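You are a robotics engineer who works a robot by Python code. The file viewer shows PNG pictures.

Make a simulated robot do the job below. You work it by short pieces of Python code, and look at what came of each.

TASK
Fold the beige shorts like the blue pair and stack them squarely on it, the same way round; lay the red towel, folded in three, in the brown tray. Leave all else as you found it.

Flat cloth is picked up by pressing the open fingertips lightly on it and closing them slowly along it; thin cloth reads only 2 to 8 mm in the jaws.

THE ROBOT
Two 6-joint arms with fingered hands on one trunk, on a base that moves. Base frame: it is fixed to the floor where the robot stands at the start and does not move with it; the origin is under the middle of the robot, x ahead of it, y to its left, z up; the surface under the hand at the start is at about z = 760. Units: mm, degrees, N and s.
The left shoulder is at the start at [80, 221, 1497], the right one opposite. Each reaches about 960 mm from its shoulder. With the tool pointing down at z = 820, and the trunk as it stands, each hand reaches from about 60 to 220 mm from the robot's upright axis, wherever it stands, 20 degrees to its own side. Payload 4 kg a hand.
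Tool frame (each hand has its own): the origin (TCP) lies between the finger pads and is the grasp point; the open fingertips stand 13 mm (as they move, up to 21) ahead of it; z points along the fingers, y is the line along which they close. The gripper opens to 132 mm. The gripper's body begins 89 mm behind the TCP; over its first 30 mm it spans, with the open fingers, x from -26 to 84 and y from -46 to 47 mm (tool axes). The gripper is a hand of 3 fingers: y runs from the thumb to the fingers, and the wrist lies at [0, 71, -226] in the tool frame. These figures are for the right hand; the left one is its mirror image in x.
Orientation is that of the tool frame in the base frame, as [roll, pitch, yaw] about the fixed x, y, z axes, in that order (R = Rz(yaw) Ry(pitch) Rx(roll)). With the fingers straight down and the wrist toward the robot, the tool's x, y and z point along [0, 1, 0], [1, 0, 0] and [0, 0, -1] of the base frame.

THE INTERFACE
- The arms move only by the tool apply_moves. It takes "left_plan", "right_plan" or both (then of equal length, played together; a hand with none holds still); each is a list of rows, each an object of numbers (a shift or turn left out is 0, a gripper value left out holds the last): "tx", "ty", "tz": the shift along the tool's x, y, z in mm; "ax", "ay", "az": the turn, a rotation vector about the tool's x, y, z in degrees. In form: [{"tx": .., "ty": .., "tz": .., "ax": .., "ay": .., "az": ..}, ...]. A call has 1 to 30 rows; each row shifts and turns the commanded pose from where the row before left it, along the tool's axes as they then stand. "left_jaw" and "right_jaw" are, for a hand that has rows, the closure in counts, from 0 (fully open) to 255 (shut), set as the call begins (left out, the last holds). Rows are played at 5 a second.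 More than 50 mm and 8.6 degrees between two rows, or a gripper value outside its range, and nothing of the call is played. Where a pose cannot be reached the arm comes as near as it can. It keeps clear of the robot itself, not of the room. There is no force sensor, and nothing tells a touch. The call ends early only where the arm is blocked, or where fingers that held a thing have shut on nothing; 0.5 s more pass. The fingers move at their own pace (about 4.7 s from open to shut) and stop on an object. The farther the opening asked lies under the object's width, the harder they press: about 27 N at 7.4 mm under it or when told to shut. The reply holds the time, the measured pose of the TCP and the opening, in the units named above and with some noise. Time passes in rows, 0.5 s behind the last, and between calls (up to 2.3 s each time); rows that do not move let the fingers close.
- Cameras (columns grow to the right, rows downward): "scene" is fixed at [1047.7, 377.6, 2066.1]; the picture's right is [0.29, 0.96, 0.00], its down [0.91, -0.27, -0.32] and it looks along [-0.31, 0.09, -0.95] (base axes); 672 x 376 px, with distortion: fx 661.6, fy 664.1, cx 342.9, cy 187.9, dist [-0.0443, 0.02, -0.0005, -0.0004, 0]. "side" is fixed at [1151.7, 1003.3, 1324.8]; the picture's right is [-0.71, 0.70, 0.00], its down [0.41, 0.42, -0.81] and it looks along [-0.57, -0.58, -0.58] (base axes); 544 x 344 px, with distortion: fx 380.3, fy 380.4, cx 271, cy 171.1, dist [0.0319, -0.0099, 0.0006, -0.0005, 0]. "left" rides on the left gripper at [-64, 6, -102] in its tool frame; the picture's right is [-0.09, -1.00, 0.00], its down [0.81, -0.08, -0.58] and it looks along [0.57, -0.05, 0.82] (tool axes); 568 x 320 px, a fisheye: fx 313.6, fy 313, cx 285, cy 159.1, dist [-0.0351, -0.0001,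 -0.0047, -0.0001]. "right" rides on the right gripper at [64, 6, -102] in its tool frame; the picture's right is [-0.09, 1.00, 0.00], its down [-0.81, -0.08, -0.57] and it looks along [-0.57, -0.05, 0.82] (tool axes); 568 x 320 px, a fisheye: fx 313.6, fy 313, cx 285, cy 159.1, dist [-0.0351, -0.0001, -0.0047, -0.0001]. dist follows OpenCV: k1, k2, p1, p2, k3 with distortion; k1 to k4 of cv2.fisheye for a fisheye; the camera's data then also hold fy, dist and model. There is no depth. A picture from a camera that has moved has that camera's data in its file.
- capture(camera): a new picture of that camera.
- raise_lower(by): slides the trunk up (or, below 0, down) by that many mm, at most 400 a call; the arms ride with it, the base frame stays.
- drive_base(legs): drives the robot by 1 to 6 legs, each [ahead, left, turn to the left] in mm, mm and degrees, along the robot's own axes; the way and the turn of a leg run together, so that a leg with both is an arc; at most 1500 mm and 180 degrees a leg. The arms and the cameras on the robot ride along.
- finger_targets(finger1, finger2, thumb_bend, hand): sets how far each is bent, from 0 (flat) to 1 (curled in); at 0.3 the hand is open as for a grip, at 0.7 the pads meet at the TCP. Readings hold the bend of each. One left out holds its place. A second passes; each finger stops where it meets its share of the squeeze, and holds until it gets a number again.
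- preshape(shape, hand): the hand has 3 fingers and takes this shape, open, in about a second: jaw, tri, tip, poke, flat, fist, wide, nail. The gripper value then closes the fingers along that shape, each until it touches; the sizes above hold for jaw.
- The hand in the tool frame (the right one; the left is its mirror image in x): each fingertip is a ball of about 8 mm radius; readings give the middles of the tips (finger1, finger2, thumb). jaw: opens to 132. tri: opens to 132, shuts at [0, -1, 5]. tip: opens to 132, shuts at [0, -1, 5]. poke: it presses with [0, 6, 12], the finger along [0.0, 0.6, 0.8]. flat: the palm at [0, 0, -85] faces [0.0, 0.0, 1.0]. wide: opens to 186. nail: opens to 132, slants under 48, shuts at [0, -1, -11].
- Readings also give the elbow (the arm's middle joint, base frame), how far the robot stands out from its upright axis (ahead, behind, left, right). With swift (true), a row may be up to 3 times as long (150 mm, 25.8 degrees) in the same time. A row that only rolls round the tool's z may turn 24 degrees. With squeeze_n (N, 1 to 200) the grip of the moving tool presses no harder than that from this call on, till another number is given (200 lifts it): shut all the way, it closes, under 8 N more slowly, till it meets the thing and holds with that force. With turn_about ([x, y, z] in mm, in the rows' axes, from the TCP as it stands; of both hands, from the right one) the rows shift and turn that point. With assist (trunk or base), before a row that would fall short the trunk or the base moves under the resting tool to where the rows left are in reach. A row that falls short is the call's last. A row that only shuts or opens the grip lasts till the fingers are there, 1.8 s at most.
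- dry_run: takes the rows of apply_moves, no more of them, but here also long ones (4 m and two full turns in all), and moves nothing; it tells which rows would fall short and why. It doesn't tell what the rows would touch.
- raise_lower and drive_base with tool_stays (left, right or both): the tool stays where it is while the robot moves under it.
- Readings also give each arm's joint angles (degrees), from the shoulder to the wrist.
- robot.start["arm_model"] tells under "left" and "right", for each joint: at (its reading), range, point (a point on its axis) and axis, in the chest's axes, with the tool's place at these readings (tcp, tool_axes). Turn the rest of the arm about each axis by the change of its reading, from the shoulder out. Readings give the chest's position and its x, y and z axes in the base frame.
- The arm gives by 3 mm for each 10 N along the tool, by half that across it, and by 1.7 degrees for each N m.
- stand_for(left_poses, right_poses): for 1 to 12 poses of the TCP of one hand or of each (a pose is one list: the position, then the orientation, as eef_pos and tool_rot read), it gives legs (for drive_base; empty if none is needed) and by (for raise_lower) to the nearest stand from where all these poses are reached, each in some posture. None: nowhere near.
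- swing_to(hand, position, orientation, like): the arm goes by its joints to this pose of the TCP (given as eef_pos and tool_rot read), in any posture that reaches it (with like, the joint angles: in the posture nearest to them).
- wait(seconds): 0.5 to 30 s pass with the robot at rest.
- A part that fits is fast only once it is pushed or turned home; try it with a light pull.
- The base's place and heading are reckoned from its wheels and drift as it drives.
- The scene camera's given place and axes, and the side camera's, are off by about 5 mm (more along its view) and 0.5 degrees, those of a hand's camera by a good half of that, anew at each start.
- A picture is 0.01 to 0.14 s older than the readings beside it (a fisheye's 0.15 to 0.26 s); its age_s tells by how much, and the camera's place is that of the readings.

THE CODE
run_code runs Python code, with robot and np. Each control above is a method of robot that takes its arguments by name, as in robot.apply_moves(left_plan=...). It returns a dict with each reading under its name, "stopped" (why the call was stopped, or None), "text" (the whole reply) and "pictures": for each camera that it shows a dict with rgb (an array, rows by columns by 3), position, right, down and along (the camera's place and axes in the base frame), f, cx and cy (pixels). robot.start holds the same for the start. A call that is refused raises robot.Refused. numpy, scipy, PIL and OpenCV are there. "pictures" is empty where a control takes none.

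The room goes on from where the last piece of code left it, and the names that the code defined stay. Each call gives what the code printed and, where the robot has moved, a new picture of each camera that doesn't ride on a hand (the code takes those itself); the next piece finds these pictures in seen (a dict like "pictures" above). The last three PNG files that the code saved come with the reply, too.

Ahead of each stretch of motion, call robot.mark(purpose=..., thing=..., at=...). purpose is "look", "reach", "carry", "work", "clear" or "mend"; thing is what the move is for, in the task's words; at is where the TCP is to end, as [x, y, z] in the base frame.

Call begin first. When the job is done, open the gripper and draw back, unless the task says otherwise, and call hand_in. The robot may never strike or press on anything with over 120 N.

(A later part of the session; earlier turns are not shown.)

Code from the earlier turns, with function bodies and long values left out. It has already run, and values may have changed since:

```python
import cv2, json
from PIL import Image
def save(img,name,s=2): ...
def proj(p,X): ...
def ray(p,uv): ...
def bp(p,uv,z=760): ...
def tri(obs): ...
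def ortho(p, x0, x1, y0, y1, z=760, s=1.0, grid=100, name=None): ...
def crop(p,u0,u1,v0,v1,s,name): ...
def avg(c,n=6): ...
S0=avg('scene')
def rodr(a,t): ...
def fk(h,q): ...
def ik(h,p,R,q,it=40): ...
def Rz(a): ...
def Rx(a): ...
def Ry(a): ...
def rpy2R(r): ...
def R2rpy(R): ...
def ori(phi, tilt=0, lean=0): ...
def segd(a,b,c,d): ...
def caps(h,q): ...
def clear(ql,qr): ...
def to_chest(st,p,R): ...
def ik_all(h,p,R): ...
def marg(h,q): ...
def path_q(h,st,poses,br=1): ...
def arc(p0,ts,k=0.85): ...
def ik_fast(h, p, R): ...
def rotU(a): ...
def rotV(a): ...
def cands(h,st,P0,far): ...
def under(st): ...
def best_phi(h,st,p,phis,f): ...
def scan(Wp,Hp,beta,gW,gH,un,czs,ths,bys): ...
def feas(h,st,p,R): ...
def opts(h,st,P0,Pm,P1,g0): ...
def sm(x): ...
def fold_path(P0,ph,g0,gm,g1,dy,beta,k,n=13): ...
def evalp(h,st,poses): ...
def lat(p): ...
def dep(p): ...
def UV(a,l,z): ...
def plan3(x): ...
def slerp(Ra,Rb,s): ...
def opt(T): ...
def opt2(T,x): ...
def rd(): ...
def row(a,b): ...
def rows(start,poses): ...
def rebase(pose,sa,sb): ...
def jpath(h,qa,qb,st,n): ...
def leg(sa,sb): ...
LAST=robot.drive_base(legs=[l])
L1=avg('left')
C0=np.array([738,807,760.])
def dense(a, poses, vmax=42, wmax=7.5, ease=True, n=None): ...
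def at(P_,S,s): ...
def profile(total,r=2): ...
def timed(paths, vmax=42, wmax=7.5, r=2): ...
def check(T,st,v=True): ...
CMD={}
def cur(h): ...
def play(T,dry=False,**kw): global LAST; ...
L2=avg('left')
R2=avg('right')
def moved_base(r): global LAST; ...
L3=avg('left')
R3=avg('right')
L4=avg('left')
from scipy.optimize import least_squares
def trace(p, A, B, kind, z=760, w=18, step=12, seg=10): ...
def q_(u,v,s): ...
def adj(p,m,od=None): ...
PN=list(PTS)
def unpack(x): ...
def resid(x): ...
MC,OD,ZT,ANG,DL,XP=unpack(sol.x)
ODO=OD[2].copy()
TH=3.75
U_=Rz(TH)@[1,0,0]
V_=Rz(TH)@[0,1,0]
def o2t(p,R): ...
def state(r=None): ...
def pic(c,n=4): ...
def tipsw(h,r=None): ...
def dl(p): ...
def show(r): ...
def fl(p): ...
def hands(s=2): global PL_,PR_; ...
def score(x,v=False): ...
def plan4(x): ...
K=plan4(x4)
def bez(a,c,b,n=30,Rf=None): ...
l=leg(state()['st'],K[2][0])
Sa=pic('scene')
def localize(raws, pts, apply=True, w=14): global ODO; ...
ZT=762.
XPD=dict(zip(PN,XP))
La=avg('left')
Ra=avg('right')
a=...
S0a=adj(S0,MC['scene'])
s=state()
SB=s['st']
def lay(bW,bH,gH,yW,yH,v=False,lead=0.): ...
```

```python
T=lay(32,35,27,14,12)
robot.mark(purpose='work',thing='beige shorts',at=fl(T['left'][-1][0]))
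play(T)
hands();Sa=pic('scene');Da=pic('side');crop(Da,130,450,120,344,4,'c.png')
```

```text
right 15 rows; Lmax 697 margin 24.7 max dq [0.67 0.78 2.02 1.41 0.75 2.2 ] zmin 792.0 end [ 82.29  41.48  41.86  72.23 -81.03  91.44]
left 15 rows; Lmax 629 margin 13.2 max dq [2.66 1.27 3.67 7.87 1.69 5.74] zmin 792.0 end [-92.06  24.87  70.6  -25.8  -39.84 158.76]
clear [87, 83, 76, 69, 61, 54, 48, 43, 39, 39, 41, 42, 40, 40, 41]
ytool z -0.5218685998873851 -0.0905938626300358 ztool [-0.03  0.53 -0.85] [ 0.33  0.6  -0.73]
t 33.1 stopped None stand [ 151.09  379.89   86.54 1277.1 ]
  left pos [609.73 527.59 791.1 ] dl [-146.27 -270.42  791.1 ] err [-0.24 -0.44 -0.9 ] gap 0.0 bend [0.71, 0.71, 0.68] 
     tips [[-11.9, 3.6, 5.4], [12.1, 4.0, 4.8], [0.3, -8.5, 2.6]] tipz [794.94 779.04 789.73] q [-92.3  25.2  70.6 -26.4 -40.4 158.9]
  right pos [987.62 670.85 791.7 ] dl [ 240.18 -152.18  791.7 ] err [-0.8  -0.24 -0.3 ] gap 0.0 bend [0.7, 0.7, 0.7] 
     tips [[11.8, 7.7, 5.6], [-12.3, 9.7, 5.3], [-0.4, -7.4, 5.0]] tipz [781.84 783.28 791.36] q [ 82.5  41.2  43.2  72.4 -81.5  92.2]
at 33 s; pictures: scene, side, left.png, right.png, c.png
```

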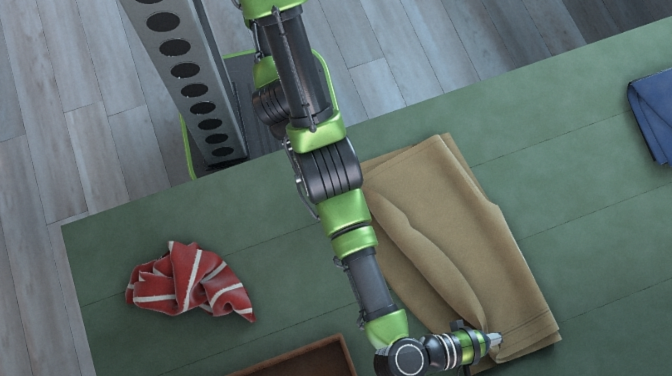

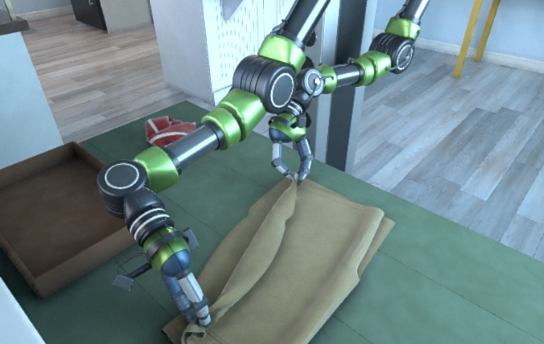

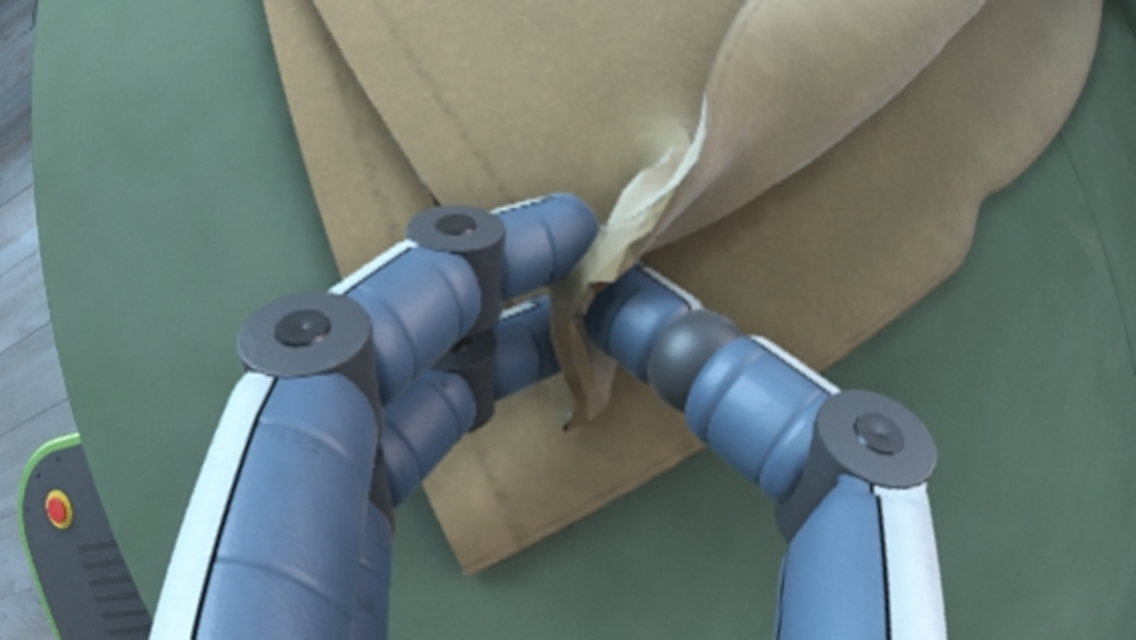

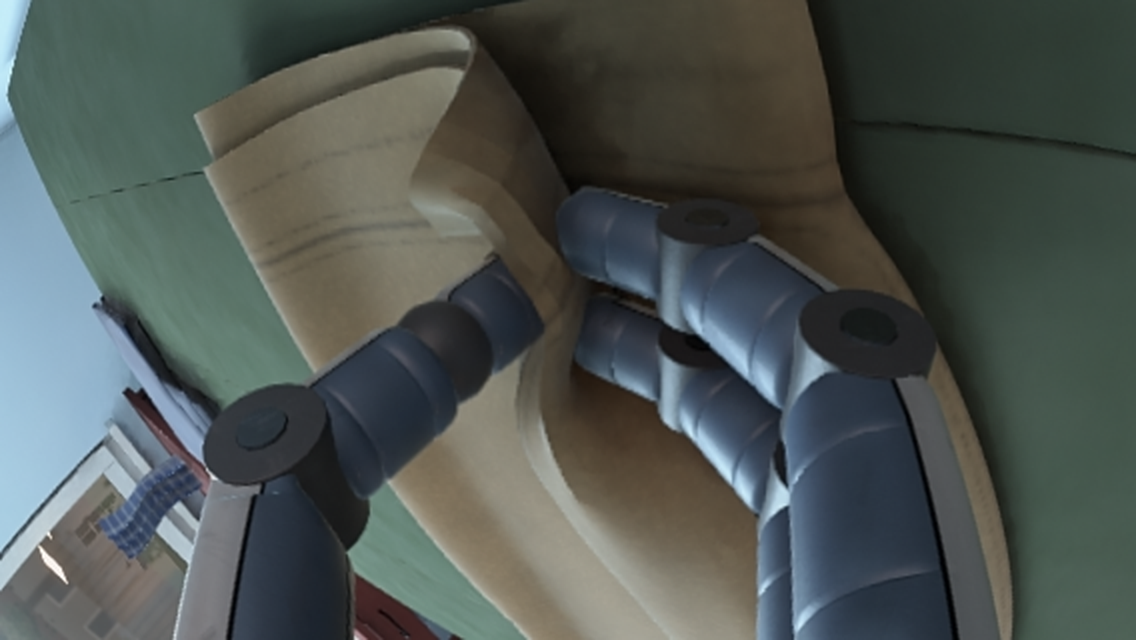

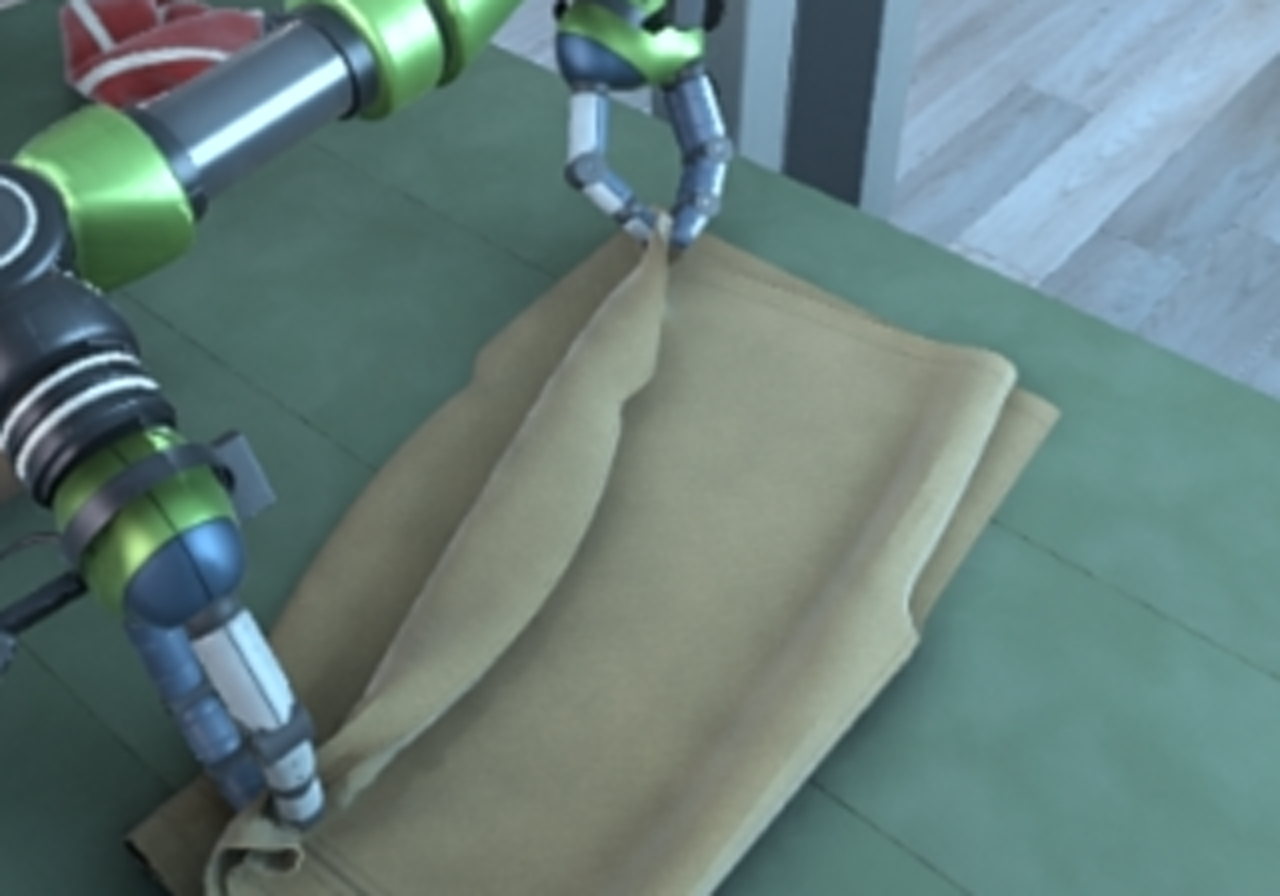

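```python
aR=cur('right');aL=cur('left')
RW2=rotU(15)@ori(-114+TH+14);RH2=rotV(-25)@rotU(15)@ori(134+TH+8)
T={'right':[],'left':[]}
# (outward, up, share of the turn)
seq=[(0,1,0),(1,3,0),(3,5,0),(6,8,.03),(10,10,.08),(18,12,.16),(29,13,.28),(42,14,.42),(55,16,.56),(67,22,.7),(77,34,.83),(84,52,.93),(88,68,.98),(89,76,1)]
for o,u,f in seq:
    T['right'].append((aR[0]-o*V_+[0,0,u],slerp(aR[1],RW2,f)))
    T['left'].append((aL[0]-o*V_+[0,0,u],slerp(aL[1],RH2,f)))
check(T,SB);play(T,dry=True)
```

```text
right 14 rows; Lmax 696 margin 20.7 max dq [0.55 0.36 3.27 2.48 2.19 2.63] zmin 793.0 end [ 85.66  40.56  63.88  54.54 -94.31 107.75]
left 14 rows; Lmax 629 margin 13.3 max dq [0.21 0.65 2.35 3.94 3.03 1.87] zmin 793.0 end [-92.95  27.12  84.2    2.75 -54.63 144.99]
clear [40, 38, 36, 32, 29, 25, 22, 19, 14, 7, -4, -17, -27, -31]
left hand would fall short: row 12, 13, 14 (row 12: the arm would meet the other arm; short by 7.0 mm and 1.0 degrees; the last pose is in reach with the trunk moved by 50.0 mm; with assist the robot looks for a place from which the rows are in reach)
left fingertips at the last pose, as now bent (base frame): [[619.0, 446.0, 867.0], [608.0, 427.0, 856.0], [623.0, 429.0, 867.0]]
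right fingertips at the last pose, as now bent (base frame): [[1005.0, 564.0, 860.0], [981.0, 566.0, 861.0], [995.0, 579.0, 865.0]]
at 33 s; pictures: scene, side
```

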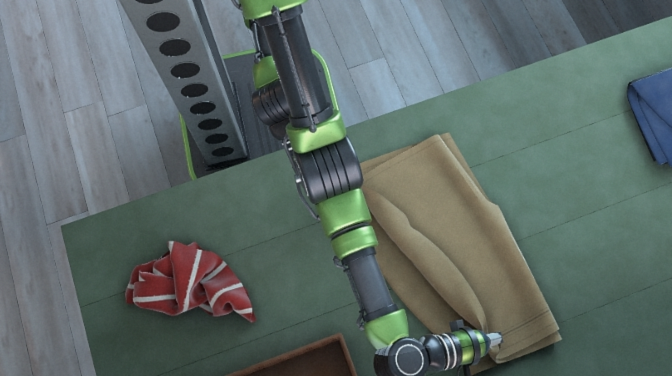

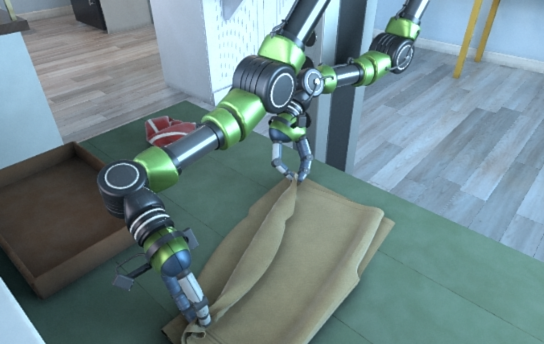

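```python
RW2=rotU(28)@ori(-114+TH+14);RH2=rotV(-30)@rotU(15)@ori(134+TH+8)
T={'right':[],'left':[]}
for i,(o,u,f) in enumerate(seq):
    e=max(0,i-8)/5
    T['right'].append((aR[0]-(o+45*sm(e))*V_+[0,0,u],slerp(aR[1],RW2,f)))
    T['left'].append((aL[0]-(o-6*e)*V_-20*sm(e)*U_+[0,0,u*(1-0.2*e)],slerp(aL[1],RH2,f)))
check(T,SB)
a={h+'_plan':rows(cur(h),T[h]) for h in T};txt=robot.dry_run(**a)['text'];print(txt)
if txt.startswith('every row'):
    robot.mark(purpose='clear',thing='beige shorts',at=fl(T['left'][-1][0]))
    play(T,left_jaw=185,right_jaw=185)
    hands();Sa=pic('scene');Da=pic('side');crop(Da,130,450,120,344,4,'c.png')
```

```text
right 14 rows; Lmax 696 margin 13.4 max dq [1.82 0.51 2.53 0.62 2.7  1.98] zmin 793.0 end [ 93.63  42.1   55.51  68.09 -96.48 100.59]
left 14 rows; Lmax 629 margin 13.3 max dq [0.24 0.87 3.63 4.06 2.45 2.15] zmin 793.0 end [-92.99  20.48  89.61   2.32 -48.51 144.31]
clear [40, 38, 36, 33, 31, 30, 29, 28, 26, 25, 23, 22, 20, 20]
every row is in reach
left fingertips at the last pose, as now bent (base frame): [[598.0, 451.0, 852.0], [589.0, 432.0, 841.0], [603.0, 434.0, 852.0]]
right fingertips at the last pose, as now bent (base frame): [[1007.0, 521.0, 858.0], [983.0, 522.0, 860.0], [997.0, 535.0, 866.0]]
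t 38.0 stopped None stand [ 151.09  379.89   86.54 1277.1 ]
  left pos [595.51 443.5  852.  ] dl [-165.96 -353.4   852.  ] err [ 0.06 -0.4  -0.8 ] gap 36.2 bend [0.59, 0.59, 0.59] 
     tips [[-12.0, 26.5, 5.0], [12.6, 26.9, 4.7], [-0.5, -26.9, 4.0]] tipz [846.9  835.12 855.73] q [-93.3  20.8  89.7   1.3 -48.8 145. ]
  right pos [996.73 537.86 867.6 ] dl [ 240.57 -285.49  867.6 ] err [-0.46  0.48 -0.4 ] gap 36.0 bend [0.59, 0.59, 0.59] 
     tips [[12.6, 26.2, 4.7], [-11.2, 26.5, 5.9], [0.5, -27.4, 3.2]] tipz [850.23 851.02 877.47] q [ 93.7  42.1  56.1  68.6 -96.7 101.3]
at 38 s; pictures: scene, side, left.png, right.png, c.png
```

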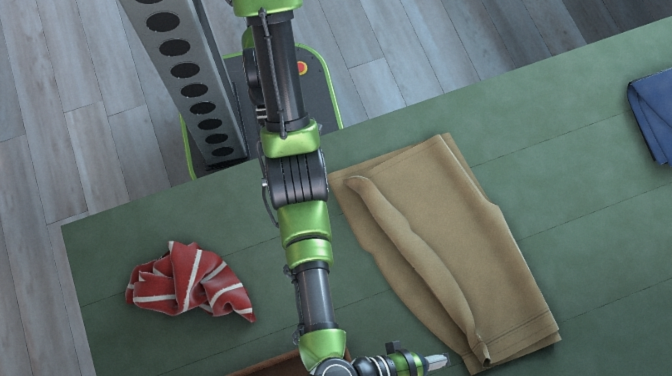

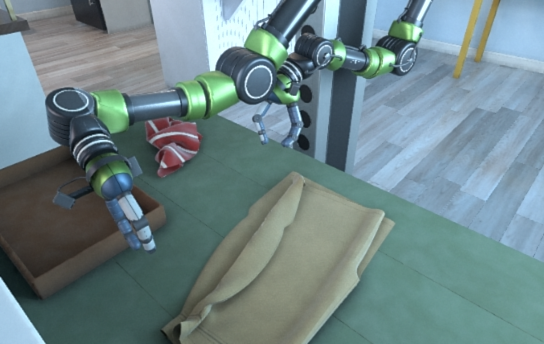

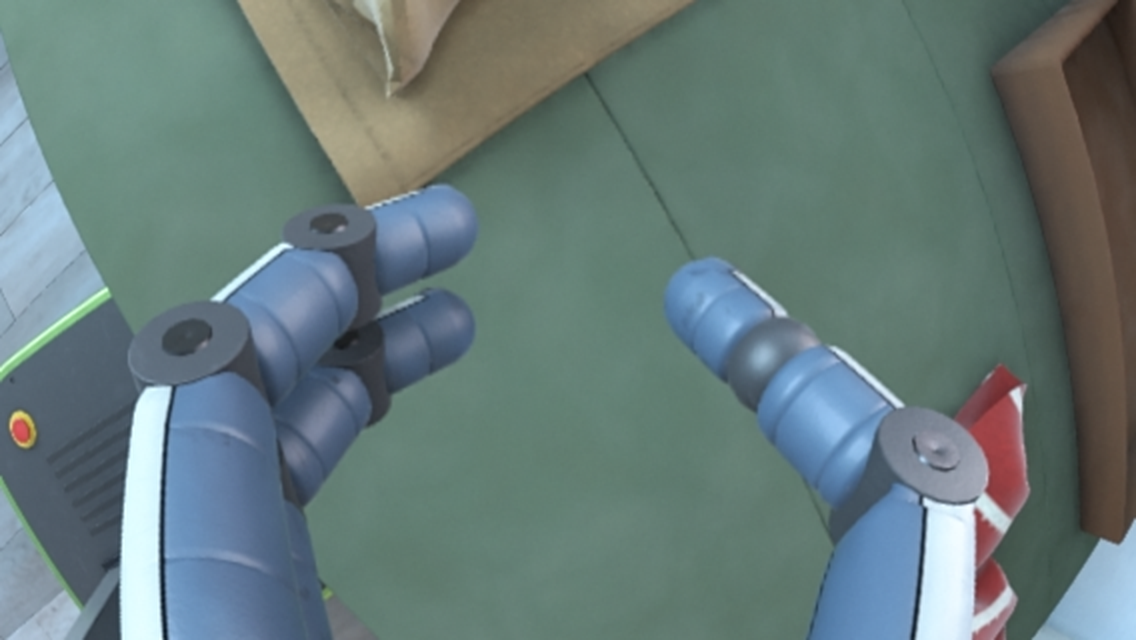

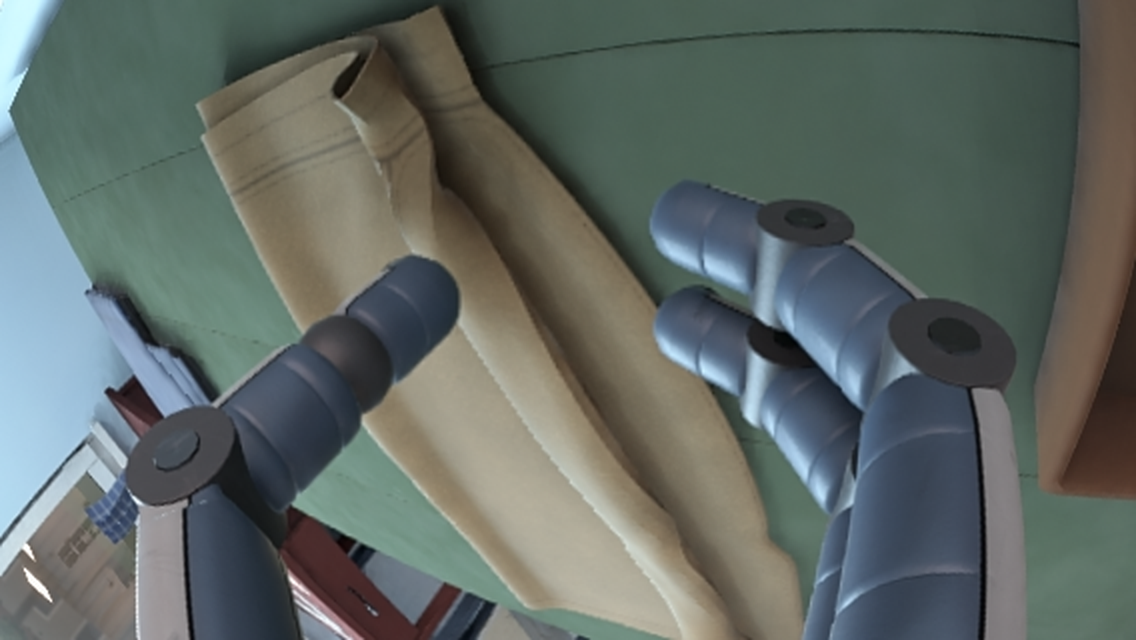

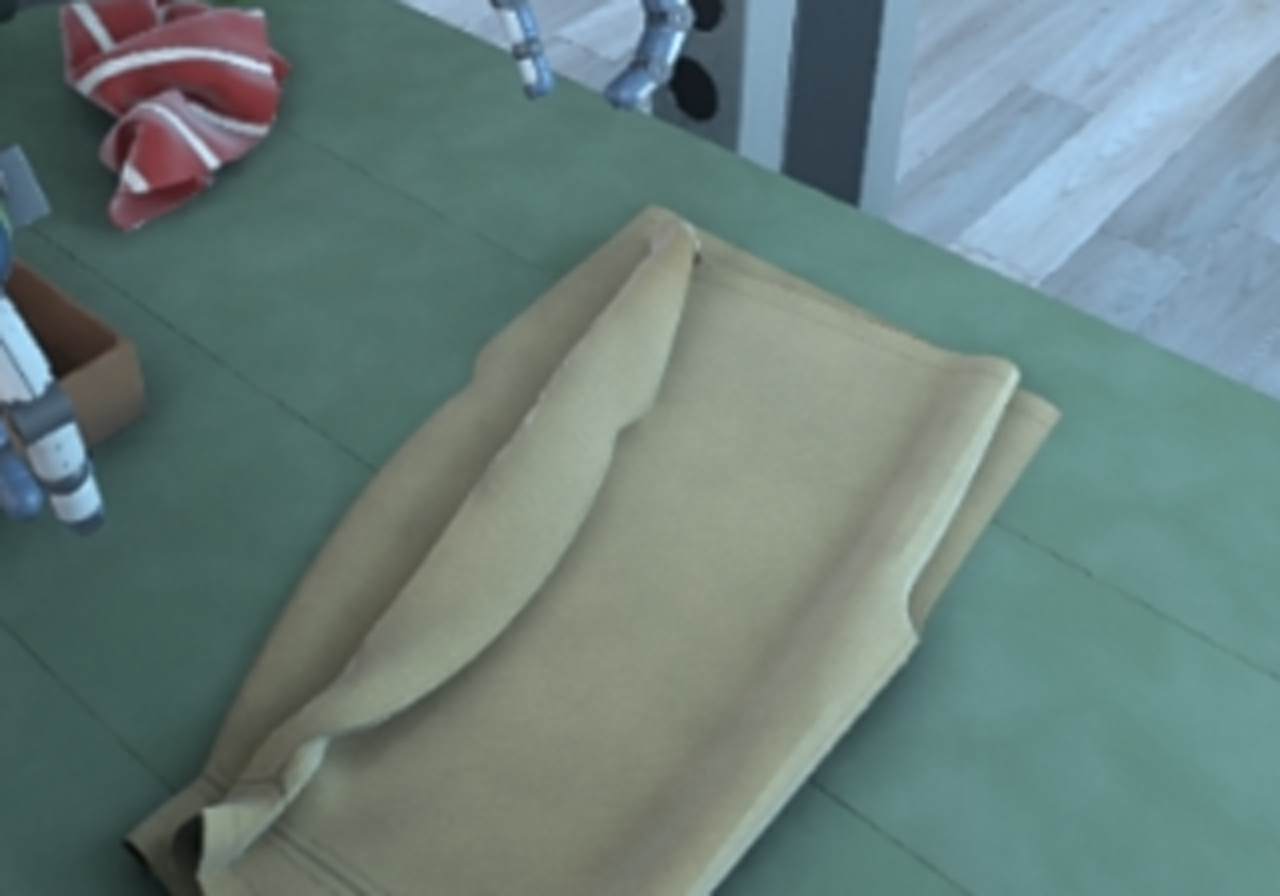

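```python
def orthoT(p,a0,a1,l0,l1,z=762,s=2.0,grid=50):
    # rectified in table axes: up = depth, left = +lat
    aa=a1-np.arange(int((a1-a0)*s))/s; ll=l1-np.arange(int((l1-l0)*s))/s
    A,Lq=np.meshgrid(aa,ll,indexing='ij');X=C0+A[...,None]*U_+Lq[...,None]*V_;X[...,2]=z
    uv=proj(p,X).astype(np.float32)
    im=cv2.remap(np.ascontiguousarray(p['rgb']),uv[...,0],uv[...,1],cv2.INTER_CUBIC)
    if grid:
        ov=im.copy();As=range(int(np.ceil(a0/grid)*grid),int(a1)+1,grid);Ls=range(int(np.ceil(l0/grid)*grid),int(l1)+1,grid)
        for x in As: r=int(round((a1-x)*s)); cv2.line(ov,(0,r),(im.shape[1],r),(255,255,0),1)
        for y in Ls: c=int(round((l1-y)*s)); cv2.line(ov,(c,0),(c,im.shape[0]),(255,255,0),1)
        im=cv2.addWeighted(im,0.82,ov,0.18,0)
        for x in As: r=int(round((a1-x)*s)); cv2.putText(im,str(x),(2,r-2),0,0.4,(255,255,0),1)
        for y in Ls: c=int(round((l1-y)*s)); cv2.putText(im,str(y),(c+2,12),0,0.4,(255,255,0),1)
    return im
def gam(im,g=0.75): return (255*(im/255.)**g).astype(np.uint8)
Sa=pic('scene',8);Da=pic('side',8)
Image.fromarray(np.hstack([gam(orthoT(Sa,-230,320,-360,50,775,2)),orthoT(Da,-230,320,-360,50,775,2)])).save('o1.png')
print('notch',tri([(Sa,proj(Sa,UV(0,0,0))*0+np.array([400,207.])),(Da,np.array([130+620/4,120+425/4]))]))
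crop(Sa,310,580,110,376,4.5,'c.png')
```

```text
notch (array([696.24, 598.42, 755.32]), [19.3, 19.3])
at 38 s; pictures: o1.png, c.png
```

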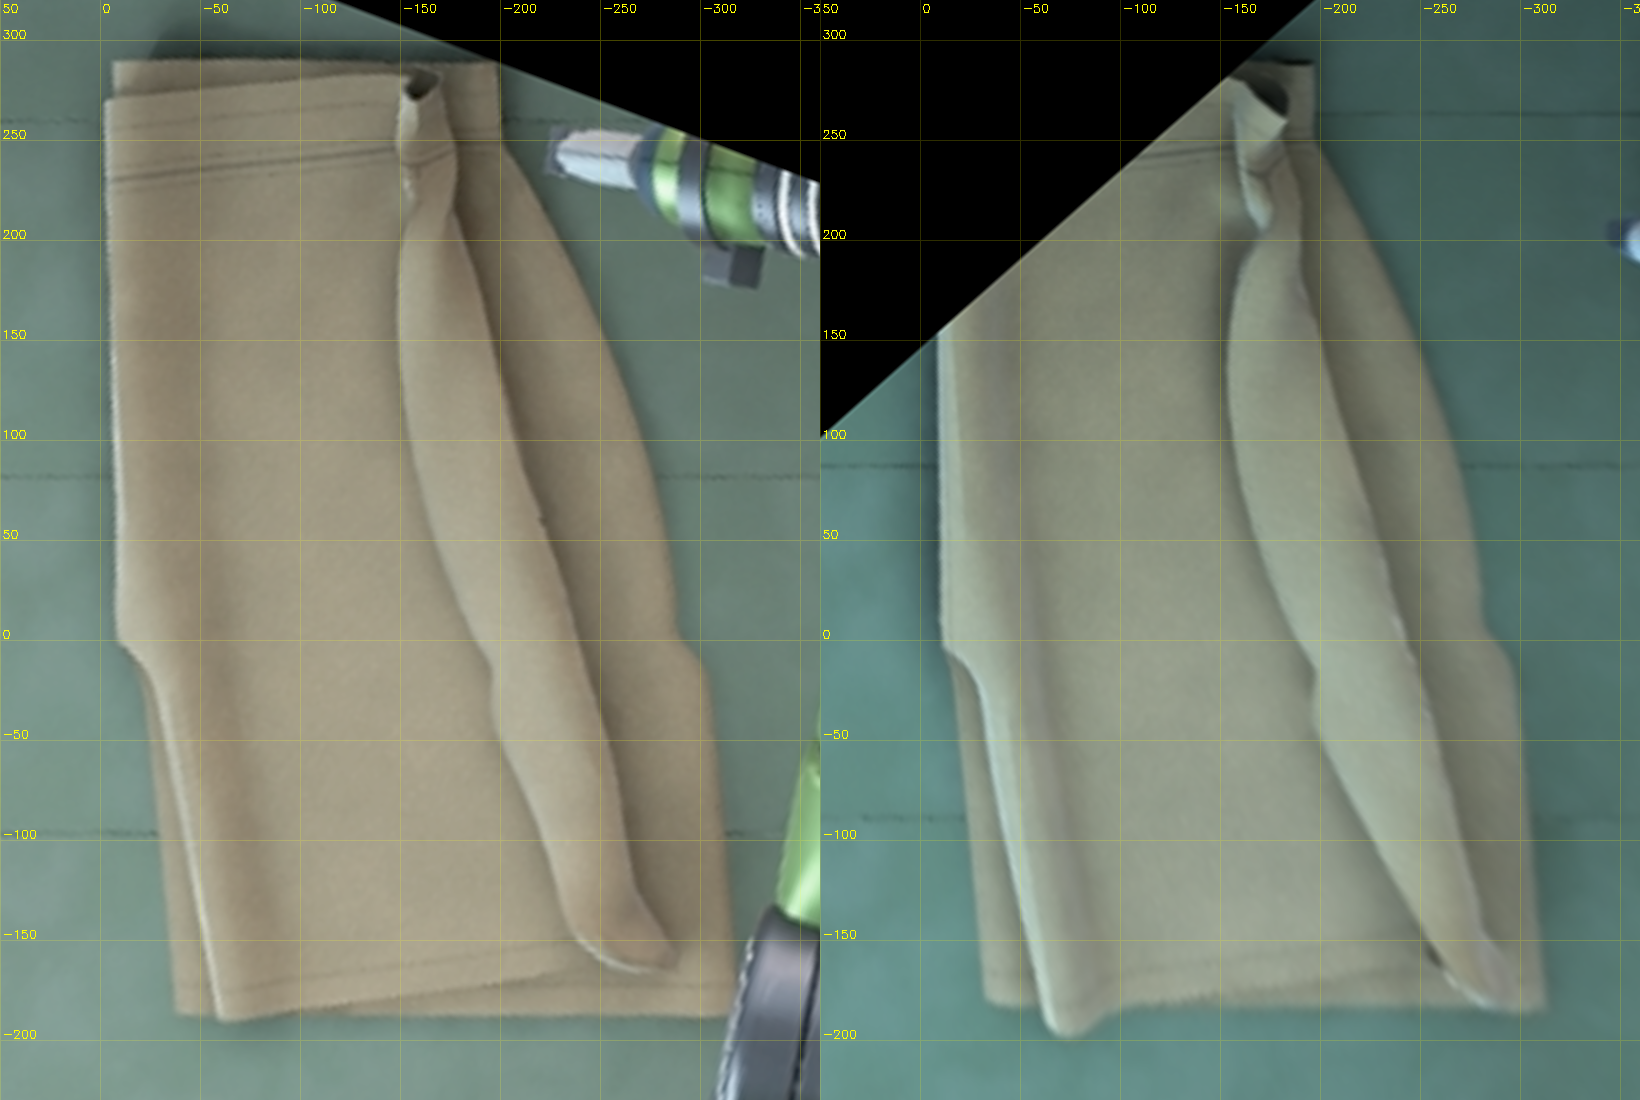

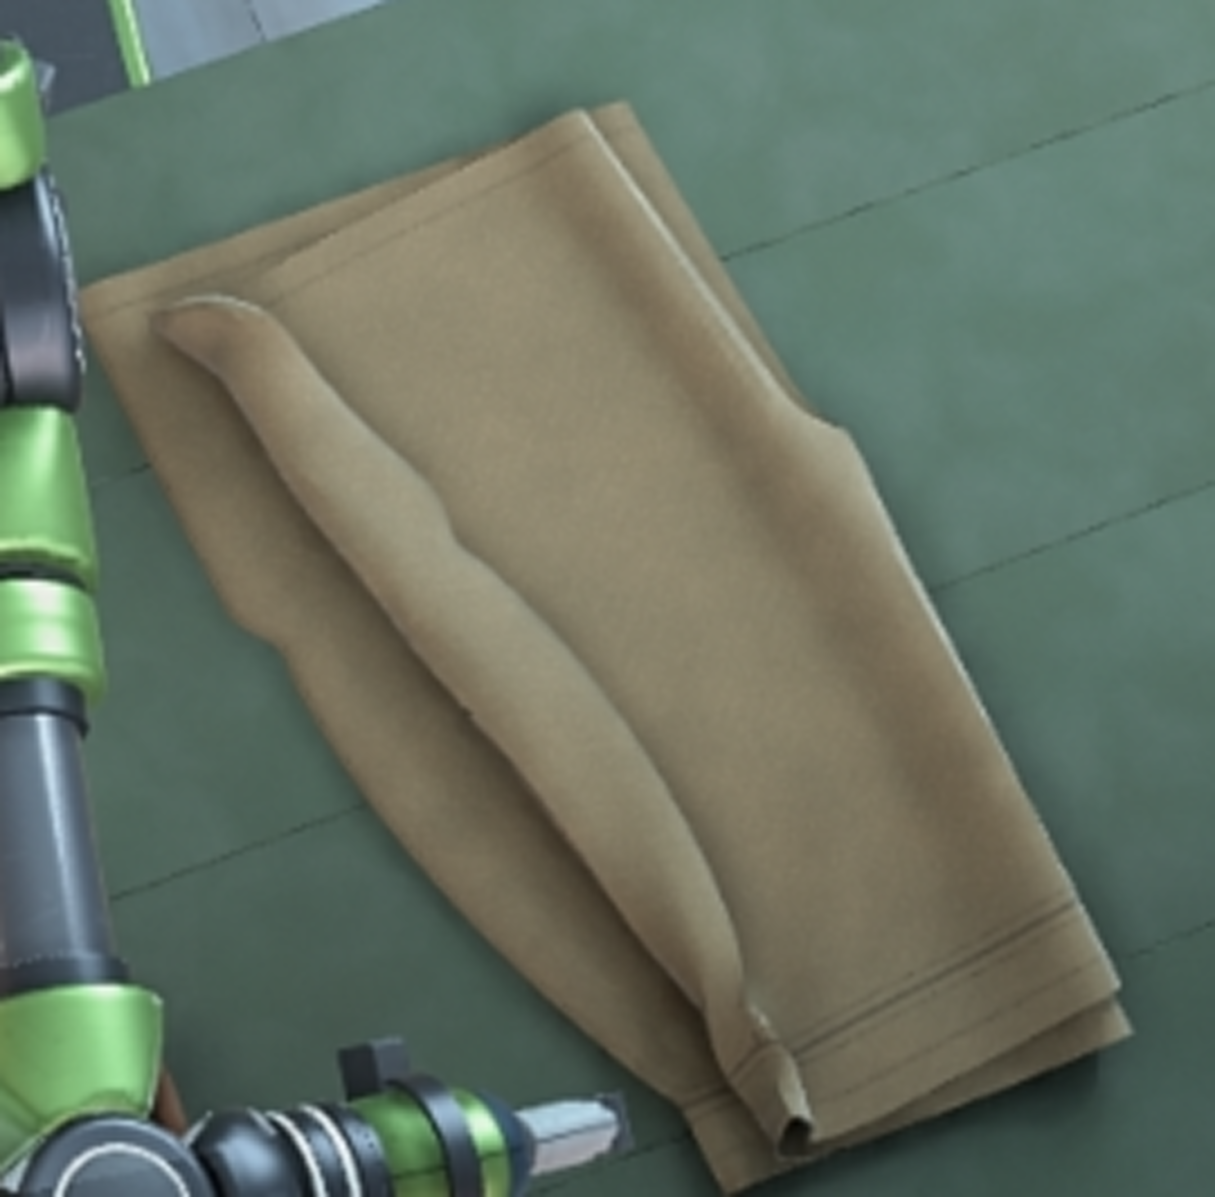

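```python
L3a=adj(L3,MC['left'],OD[2]);L4a=adj(L4,MC['left'],OD[2]);R3a=adj(R3,MC['right'],OD[2]);L1a=adj(L1,MC['left'],OD[1]);L2a=adj(L2,MC['left'],OD[1]);R2a=adj(R2,MC['right'],OD[1])
print(tri([(L3a,q_(80,180,2)),(L4a,q_(30,218,2))]),bp(L3a,q_(80,180,2),0),bp(L3a,q_(72,215,2),0),bp(L3a,q_(18,378,2),0))
for uv in ((625,580),(625,638),(490,615),(380,575),(300,630)): print(uv,bp(R3a,q_(*uv,2),0),bp(R3a,q_(*uv,2),400))
a=np.hstack([ortho(L3a,-900,900,1200,2600,z=0,s=.45,grid=200),ortho(R3a,-900,900,1200,2600,z=0,s=.45,grid=200),ortho(L2a,-900,900,1200,2600,z=0,s=.45,grid=200)])
Image.fromarray(gam(a)).save('o1.png')
B={'waistR':[(L1a,q_(547,254,2.5)),(R3a,q_(372,390,2))],'foldL':[(L1a,q_(897,730,2.5)),(R3a,q_(398,588,2))],'hem2':[(L1a,q_(710,102,2.5)),(R3a,q_(499,390,2))]}
for k,v in B.items(): X,e=tri(v);print(k,X,dl(X),e)
Image.fromarray(np.hstack([orthoT(L1a,-200,160,320,700,785,1.6),orthoT(R3a,-200,160,320,700,785,1.6),orthoT(S0a,-200,160,320,700,785,1.6)])).save('o2.png')
```

```text
(array([-664.16, 1594.75,  -18.9 ]), [1.9, 1.9]) [-644.67 1585.83    0.  ] [-765.3  1556.62    0.  ] [-1720.   1500.6     0. ]
(625, 580) [-706.69 1619.33    0.  ] [-112.15 1398.92  400.  ]
(625, 638) [-1133.76  1787.55     0.  ] [-392.94 1509.52  400.  ]
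(490, 615) [-751.32 2182.83    0.  ] [-141.49 1769.41  400.  ]
(380, 575) [-376.16 2425.17    0.  ] [ 105.17 1928.74  400.  ]
(300, 630) [-684.73 3174.54    0.  ] [ -97.71 2421.44  400.  ]
waistR [ 815.21 1264.76  800.62] [106.99 451.73 800.62] [2.8, 2.8]
foldL [ 551.16 1434.54  796.97] [-145.4   638.42  796.97] [1.3, 1.3]
hem2 [ 764.47 1173.63  785.43] [ 50.39 364.11 785.43] [0.5, 0.5]
at 38 s; pictures: o1.png, o2.png
```

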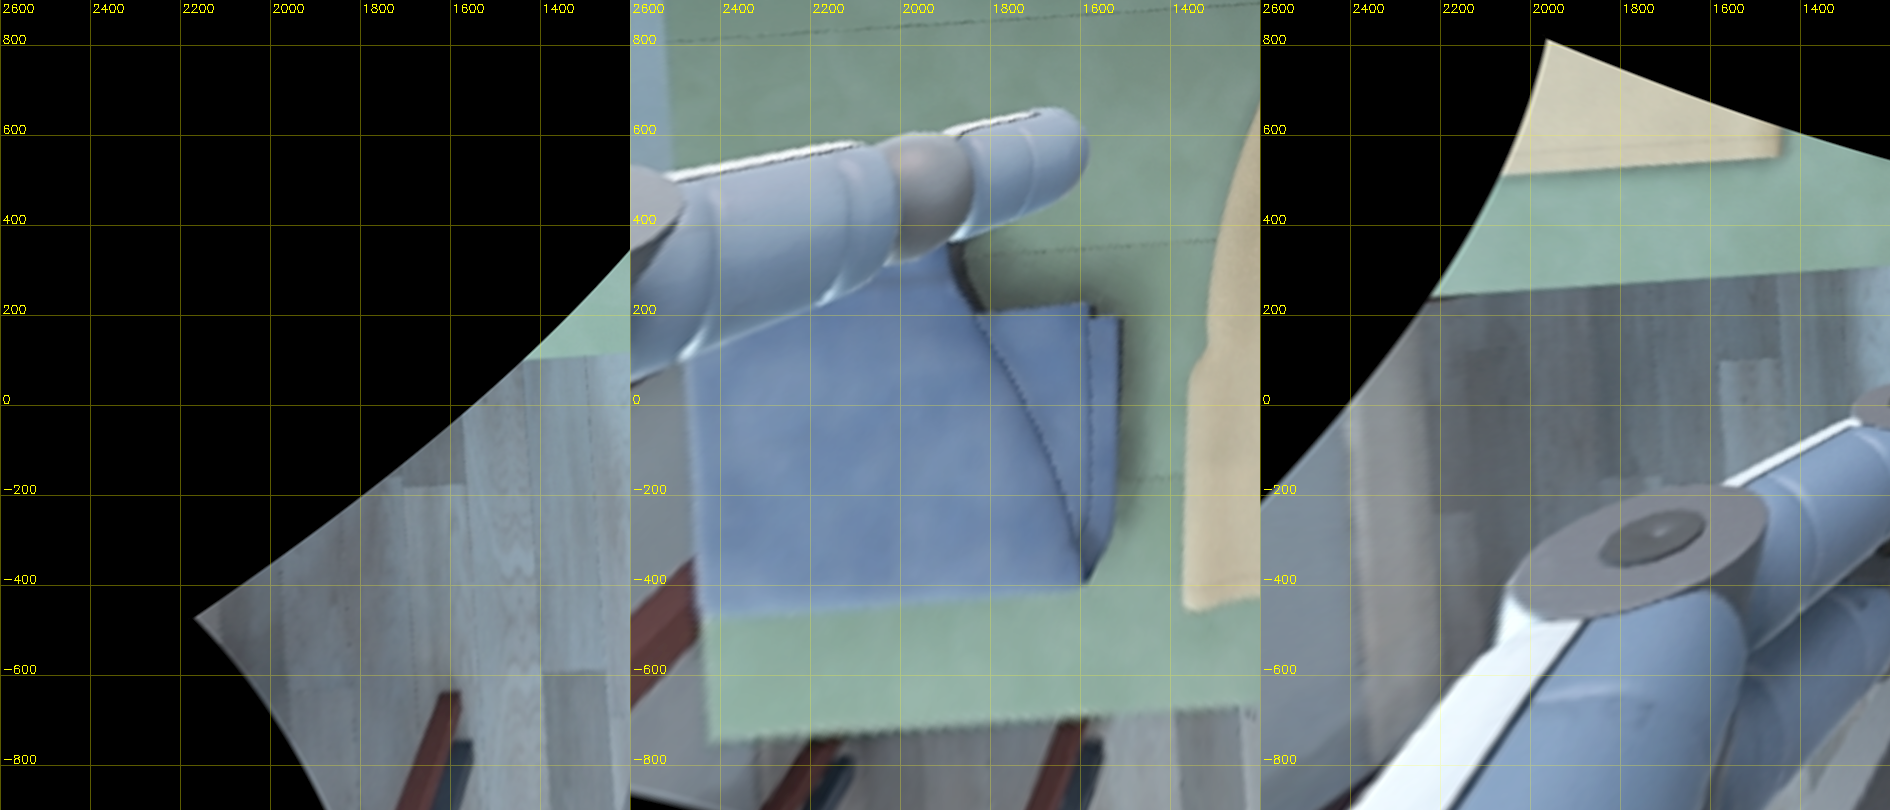

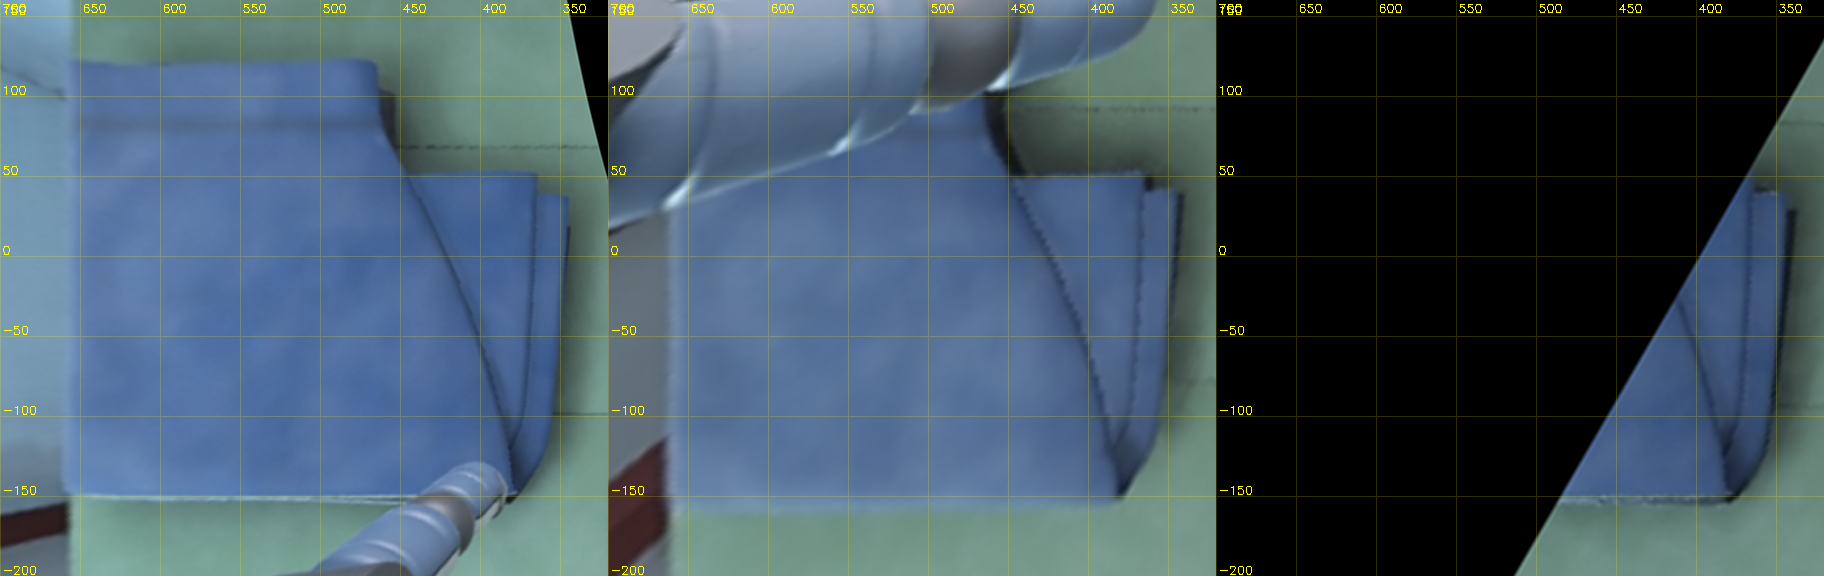

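```python
def stand(a,l,cz,th=0):
    p=UV(a,l,0);return (p[0],p[1],TH+th,cz)
for a in (-590,-620,-650):
  for cz in (1280,1320,1360,1400):
    st=stand(a,-145,cz);o=[]
    for h,l,ph in (('left',-45,0),('right',-245,0),('left',-45,180),('left',-45,170),('left',-45,-170)):
        s_,L=ik_all(h,*to_chest(st,UV(18,l,777),ori(ph+TH)))
        o.append((round(L),np.round(s_[1][3:]) if s_ else None))
    print(a,cz,o)
```

```text
-590 1280 [(671, array([  10., -133.,   16.])), (671, array([  10., -133.,   16.])), (549, array([ -10.,  -70., -165.])), (547, array([  -2.,  -69., -177.])), (552, array([ -17.,  -72., -154.]))]
-590 1320 [(688, array([   9., -126.,   14.])), (688, array([   9., -126.,   14.])), (570, array([ -10.,  -64., -164.])), (568, array([  -2.,  -62., -176.])), (573, array([ -18.,  -66., -152.]))]
-590 1360 [(708, array([   8., -117.,   12.])), (708, array([   8., -117.,   12.])), (593, array([ -11.,  -57., -162.])), (592, array([  -3.,  -56., -176.])), (597, array([ -19.,  -60., -149.]))]
-590 1400 [(729, None), (729, None), (618, array([ -12.,  -50., -161.])), (617, array([  -3.,  -49., -176.])), (621, array([ -21.,  -53., -147.]))]
-620 1280 [(698, array([   9., -127.,   14.])), (698, array([   9., -127.,   14.])), (574, array([ -10.,  -68., -166.])), (572, array([  -2.,  -67., -177.])), (577, array([ -17.,  -70., -154.]))]
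-620 1320 [(715, array([   8., -117.,   12.])), (714, array([   8., -117.,   12.])), (594, array([ -10.,  -62., -164.])), (593, array([  -2.,  -60., -177.])), (598, array([ -18.,  -64., -152.]))]
-620 1360 [(733, None), (733, None), (616, array([ -11.,  -55., -163.])), (615, array([  -2.,  -54., -177.])), (620, array([ -19.,  -58., -150.]))]
-620 1400 [(754, None), (753, None), (641, array([ -12.,  -48., -161.])), (639, array([  -2.,  -47., -177.])), (644, array([ -21.,  -51., -147.]))]
-650 1280 [(725, None), (725, None), (599, array([  -9.,  -65., -166.])), (598, array([  -1.,  -64., -178.])), (603, array([ -17.,  -67., -154.]))]
-650 1320 [(741, None), (741, None), (619, array([ -10.,  -59., -165.])), (618, array([  -1.,  -58., -178.])), (622, array([ -18.,  -61., -152.]))]
-650 1360 [(759, None), (759, None), (640, array([ -11.,  -52., -163.])), (639, array([  -1.,  -51., -178.])), (644, array([ -19.,  -55., -150.]))]
-650 1400 [(779, None), (779, None), (664, array([ -12.,  -45., -161.])), (662, array([  -2.,  -44., -177.])), (667, array([ -21.,  -48., -146.]))]
at 38 s; pictures: none, as the robot has not moved
```

```python
def jgo(h,tgt,st,n=40,a=None,bump=0,br=1):
    a=a or cur(h)
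    qa=ik_all(h,*to_chest(st,*a))[0][br];qb=ik_all(h,*to_chest(st,*tgt))[0][br]
    jp=[jpath(h,qa,qa,st,1)[0]]+jpath(h,qa,qb,st,n)
    e0=a[0]-jp[0][0];e1=tgt[0]-jp[-1][0]
    o=[(p+e0*(1-t)+e1*t+[0,0,bump*4*t*(1-t)],R) for t,(p,R) in zip(np.linspace(0,1,n+1),jp)]
    o[0]=a;o[-1]=tgt;return o
def warp(path,f):
    S_=np.linspace(0,1,len(path));return [at(path,S_,float(np.clip(f(t),0,1))) for t in S_]
SB=state()['st'];SD=stand(-540,-145,1440)
hovL=(UV(10,-45,1045),ori(TH,35));hovR=(UV(10,-245,1045),ori(TH,35))
pl=jgo('left',rebase(hovL,SD,SB),SB,bump=25)
TL=timed({'left':pl},48,8.2)['left'];print(len(TL))
Rs=ori(-156+TH)
a=cur('right');st0=UV(42,-118,786)
pr=[]
for t in np.linspace(0,1,31):
    c1=a[0]+(st0-a[0])*[.6,.6,0]+[0,0,15];c2=st0+[0,0,90]
    p=(1-t)**3*a[0]+3*t*(1-t)**2*c1+3*t*t*(1-t)*c2+t**3*st0
    pr.append((p,slerp(a[1],Rs,min(1,t/0.8))))
TR=timed({'right':pr},30,6)['right'];print(len(TR))
T={'left':TL,'right':[a]*(len(TL)-len(TR))+TR}
check(T,SB);play(T,dry=True)
d=Rz(-73)@U_
sw=[(st0+d*x+[0,0,np.interp(x,[0,85,135,175,200,215],[0,0,11,14,30,70])],Rs) for x in np.linspace(0,215,44)]
Tsw=timed({'right':sw},14);check(Tsw,SB)
for x in (0,85,135,175): print(x,[dl(st0+d*x+Rs@t)[:2] for t in ([12,74,5],[-12,74,5],[0,-75,4])])
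```

```text
19
15
left 19 rows; Lmax 560 margin -18.6 max dq [5.89 0.98 1.56 0.04 5.65 9.79] zmin 854.4 end [ -16.9    13.57  115.06    2.15 -133.57   18.31]
right 19 rows; Lmax 670 margin -7.6 max dq [  4.01   5.42  10.58   7.68   2.93 356.94] zmin 786.0 end [  55.19    6.27  107.19   -2.58  -73.6  -176.64]
clear [19, 16, 13, 17, 20, 26, 35, 52, 74, 99, 128, 158, 190, 224, 258, 293, 314, 315, 316]
left hand would fall short: row 15, 16, 17, 18, 19 (row 15: joint 5 at its end (1 is at the shoulder); short by 12.0 mm and 2.0 degrees; the last pose is in reach with the trunk moved by 150.0 mm; with assist the robot looks for a place from which the rows are in reach)
right hand would fall short: row 16, 17 (row 16: joint 6 at its end (1 is at the shoulder); short by 17.0 mm and 6.0 degrees; no clear posture reaches the last pose from here; it does with the base -100.0 mm ahead and 0.0 to the left; it does with the tool turned by [-29.0, 9.0, 0.0] degrees about the base axes; with assist the robot looks for a place from which the rows are in reach)
left fingertips at the last pose, as now bent (base frame): [[101.0, 957.0, 894.0], [78.0, 959.0, 895.0], [86.0, 914.0, 865.0]]
right fingertips at the last pose, as now bent (base frame): [[772.0, 662.0, 781.0], [761.0, 683.0, 780.0], [814.0, 697.0, 782.0]]
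right 20 rows; Lmax 487 margin -7.7 max dq [  1.97   1.05   1.04   1.31   2.09 358.15] zmin 786.0 end [ 85.    12.77 111.28  16.34 -87.19 158.4 ]
clear [-92, -93, -95, -97, -98, -100, -102, -104, -106, -108, -110, -112, -114, -115, -116, -116, -113, -109, -107, -105]
0 [array([ -20.72, -159.06]), array([ -30.48, -137.14]), array([110.52, -87.49])]
85 [array([   4.13, -240.35]), array([  -5.63, -218.42]), array([ 135.37, -168.78])]
135 [array([  18.75, -288.16]), array([   8.99, -266.24]), array([ 149.99, -216.6 ])]
175 [array([  30.44, -326.41]), array([  20.68, -304.49]), array([ 161.68, -254.85])]
at 38 s; pictures: scene, side
```

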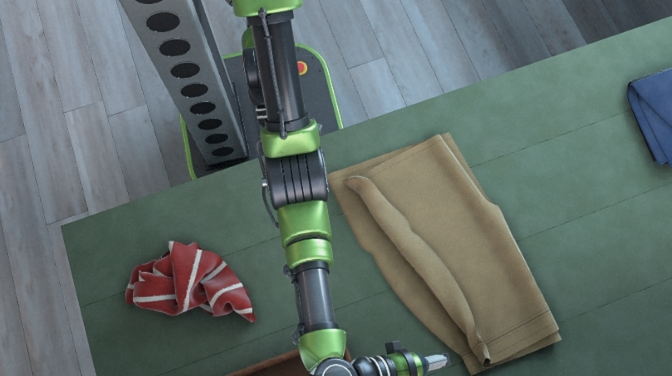

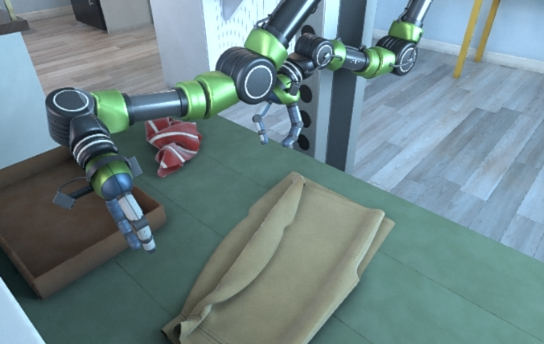

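```python
hovL=(UV(10,-45,980),ori(TH,45));hovR=(UV(10,-245,980),ori(TH,45))
pl=jgo('left',rebase(hovL,SD,SB),SB,bump=30)
TL=timed({'left':pl},48,8.2)['left'];print(len(TL))
Rs=ori(-140+TH)
a=cur('right');st0=UV(45,-118,785.5)
pr=[]
for t in np.linspace(0,1,31):
    c1=a[0]+(st0-a[0])*[.6,.6,0]+[0,0,15];c2=st0+[0,0,90]
    p=(1-t)**3*a[0]+3*t*(1-t)**2*c1+3*t*t*(1-t)*c2+t**3*st0
    pr.append((p,slerp(a[1],Rs,min(1,t/0.8))))
TR=timed({'right':pr},28,6)['right'];print(len(TR))
T={'left':TL,'right':[a]*(len(TL)-len(TR))+TR}
check(T,SB);play(T,dry=True)
sw=[(st0+d*x+[0,0,np.interp(x,[0,85,135,175,200,215],[0,0,11,14,30,70])],ori(-140-17*min(1,x/120)+TH)) for x in np.linspace(0,215,44)]
Tsw=timed({'right':sw},14);check(Tsw,SB)
for i in (0,10,17,27,35): print(i*5,[dl(sw[i][0]+sw[i][1]@t) for t in ([12,58,5],[-12,58,5],[0,-59,4])])
print([round(dl(p[0])[0]) for p in TL],[round(p[0][2]) for p in TL])
```

```text
19
14
left 19 rows; Lmax 560 margin 2.8 max dq [5.66 1.72 1.62 0.3  3.93 9.6 ] zmin 817.1 end [ -18.57    2.88  113.89   -1.6  -112.19   17.9 ]
right 19 rows; Lmax 670 margin 6.3 max dq [4.6  4.83 9.59 7.97 3.16 6.54] zmin 785.5 end [ 58.1    6.94 106.28   9.98 -74.53 165.34]
clear [20, 20, 20, 27, 40, 52, 64, 76, 94, 115, 139, 164, 191, 219, 248, 279, 310, 317, 317]
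every row is in reach
left fingertips at the last pose, as now bent (base frame): [[101.0, 955.0, 834.0], [77.0, 957.0, 834.0], [87.0, 918.0, 797.0]]
right fingertips at the last pose, as now bent (base frame): [[781.0, 658.0, 780.0], [765.0, 676.0, 779.0], [812.0, 704.0, 781.0]]
right 20 rows; Lmax 491 margin 3.9 max dq [1.9  1.04 1.04 1.21 2.08 1.72] zmin 785.5 end [ 84.83  13.07 110.77  15.65 -86.71 159.27]
clear [-94, -95, -97, -99, -100, -101, -103, -104, -106, -108, -110, -112, -114, -115, -115, -114, -112, -108, -105, -104]
0 [array([   8.28, -164.47,  780.5 ]), array([  -7.14, -146.09,  780.5 ]), array([ 90.2 , -80.08, 781.5 ])]
50 [array([  17.45, -207.41,  780.5 ]), array([   4.41, -187.26,  780.5 ]), array([ 109.15, -133.75,  781.5 ])]
85 [array([  24.25, -237.08,  780.5 ]), array([  12.99, -215.88,  780.5 ]), array([ 121.97, -171.62,  781.5 ])]
135 [array([  35.77, -280.81,  791.5 ]), array([  26.39, -258.72,  791.5 ]), array([ 138.78, -224.05,  792.5 ])]
175 [array([  47.46, -319.06,  794.5 ]), array([  38.09, -296.97,  794.5 ]), array([ 150.47, -262.3 ,  795.5 ])]
[-168, -172, -180, -192, -206, -224, -244, -267, -293, -323, -355, -390, -428, -469, -511, -555, -600, -629, -644] [854, 855, 858, 861, 864, 868, 870, 873, 875, 876, 876, 874, 870, 865, 856, 845, 832, 822, 817]
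at 38 s; pictures: scene, side
```

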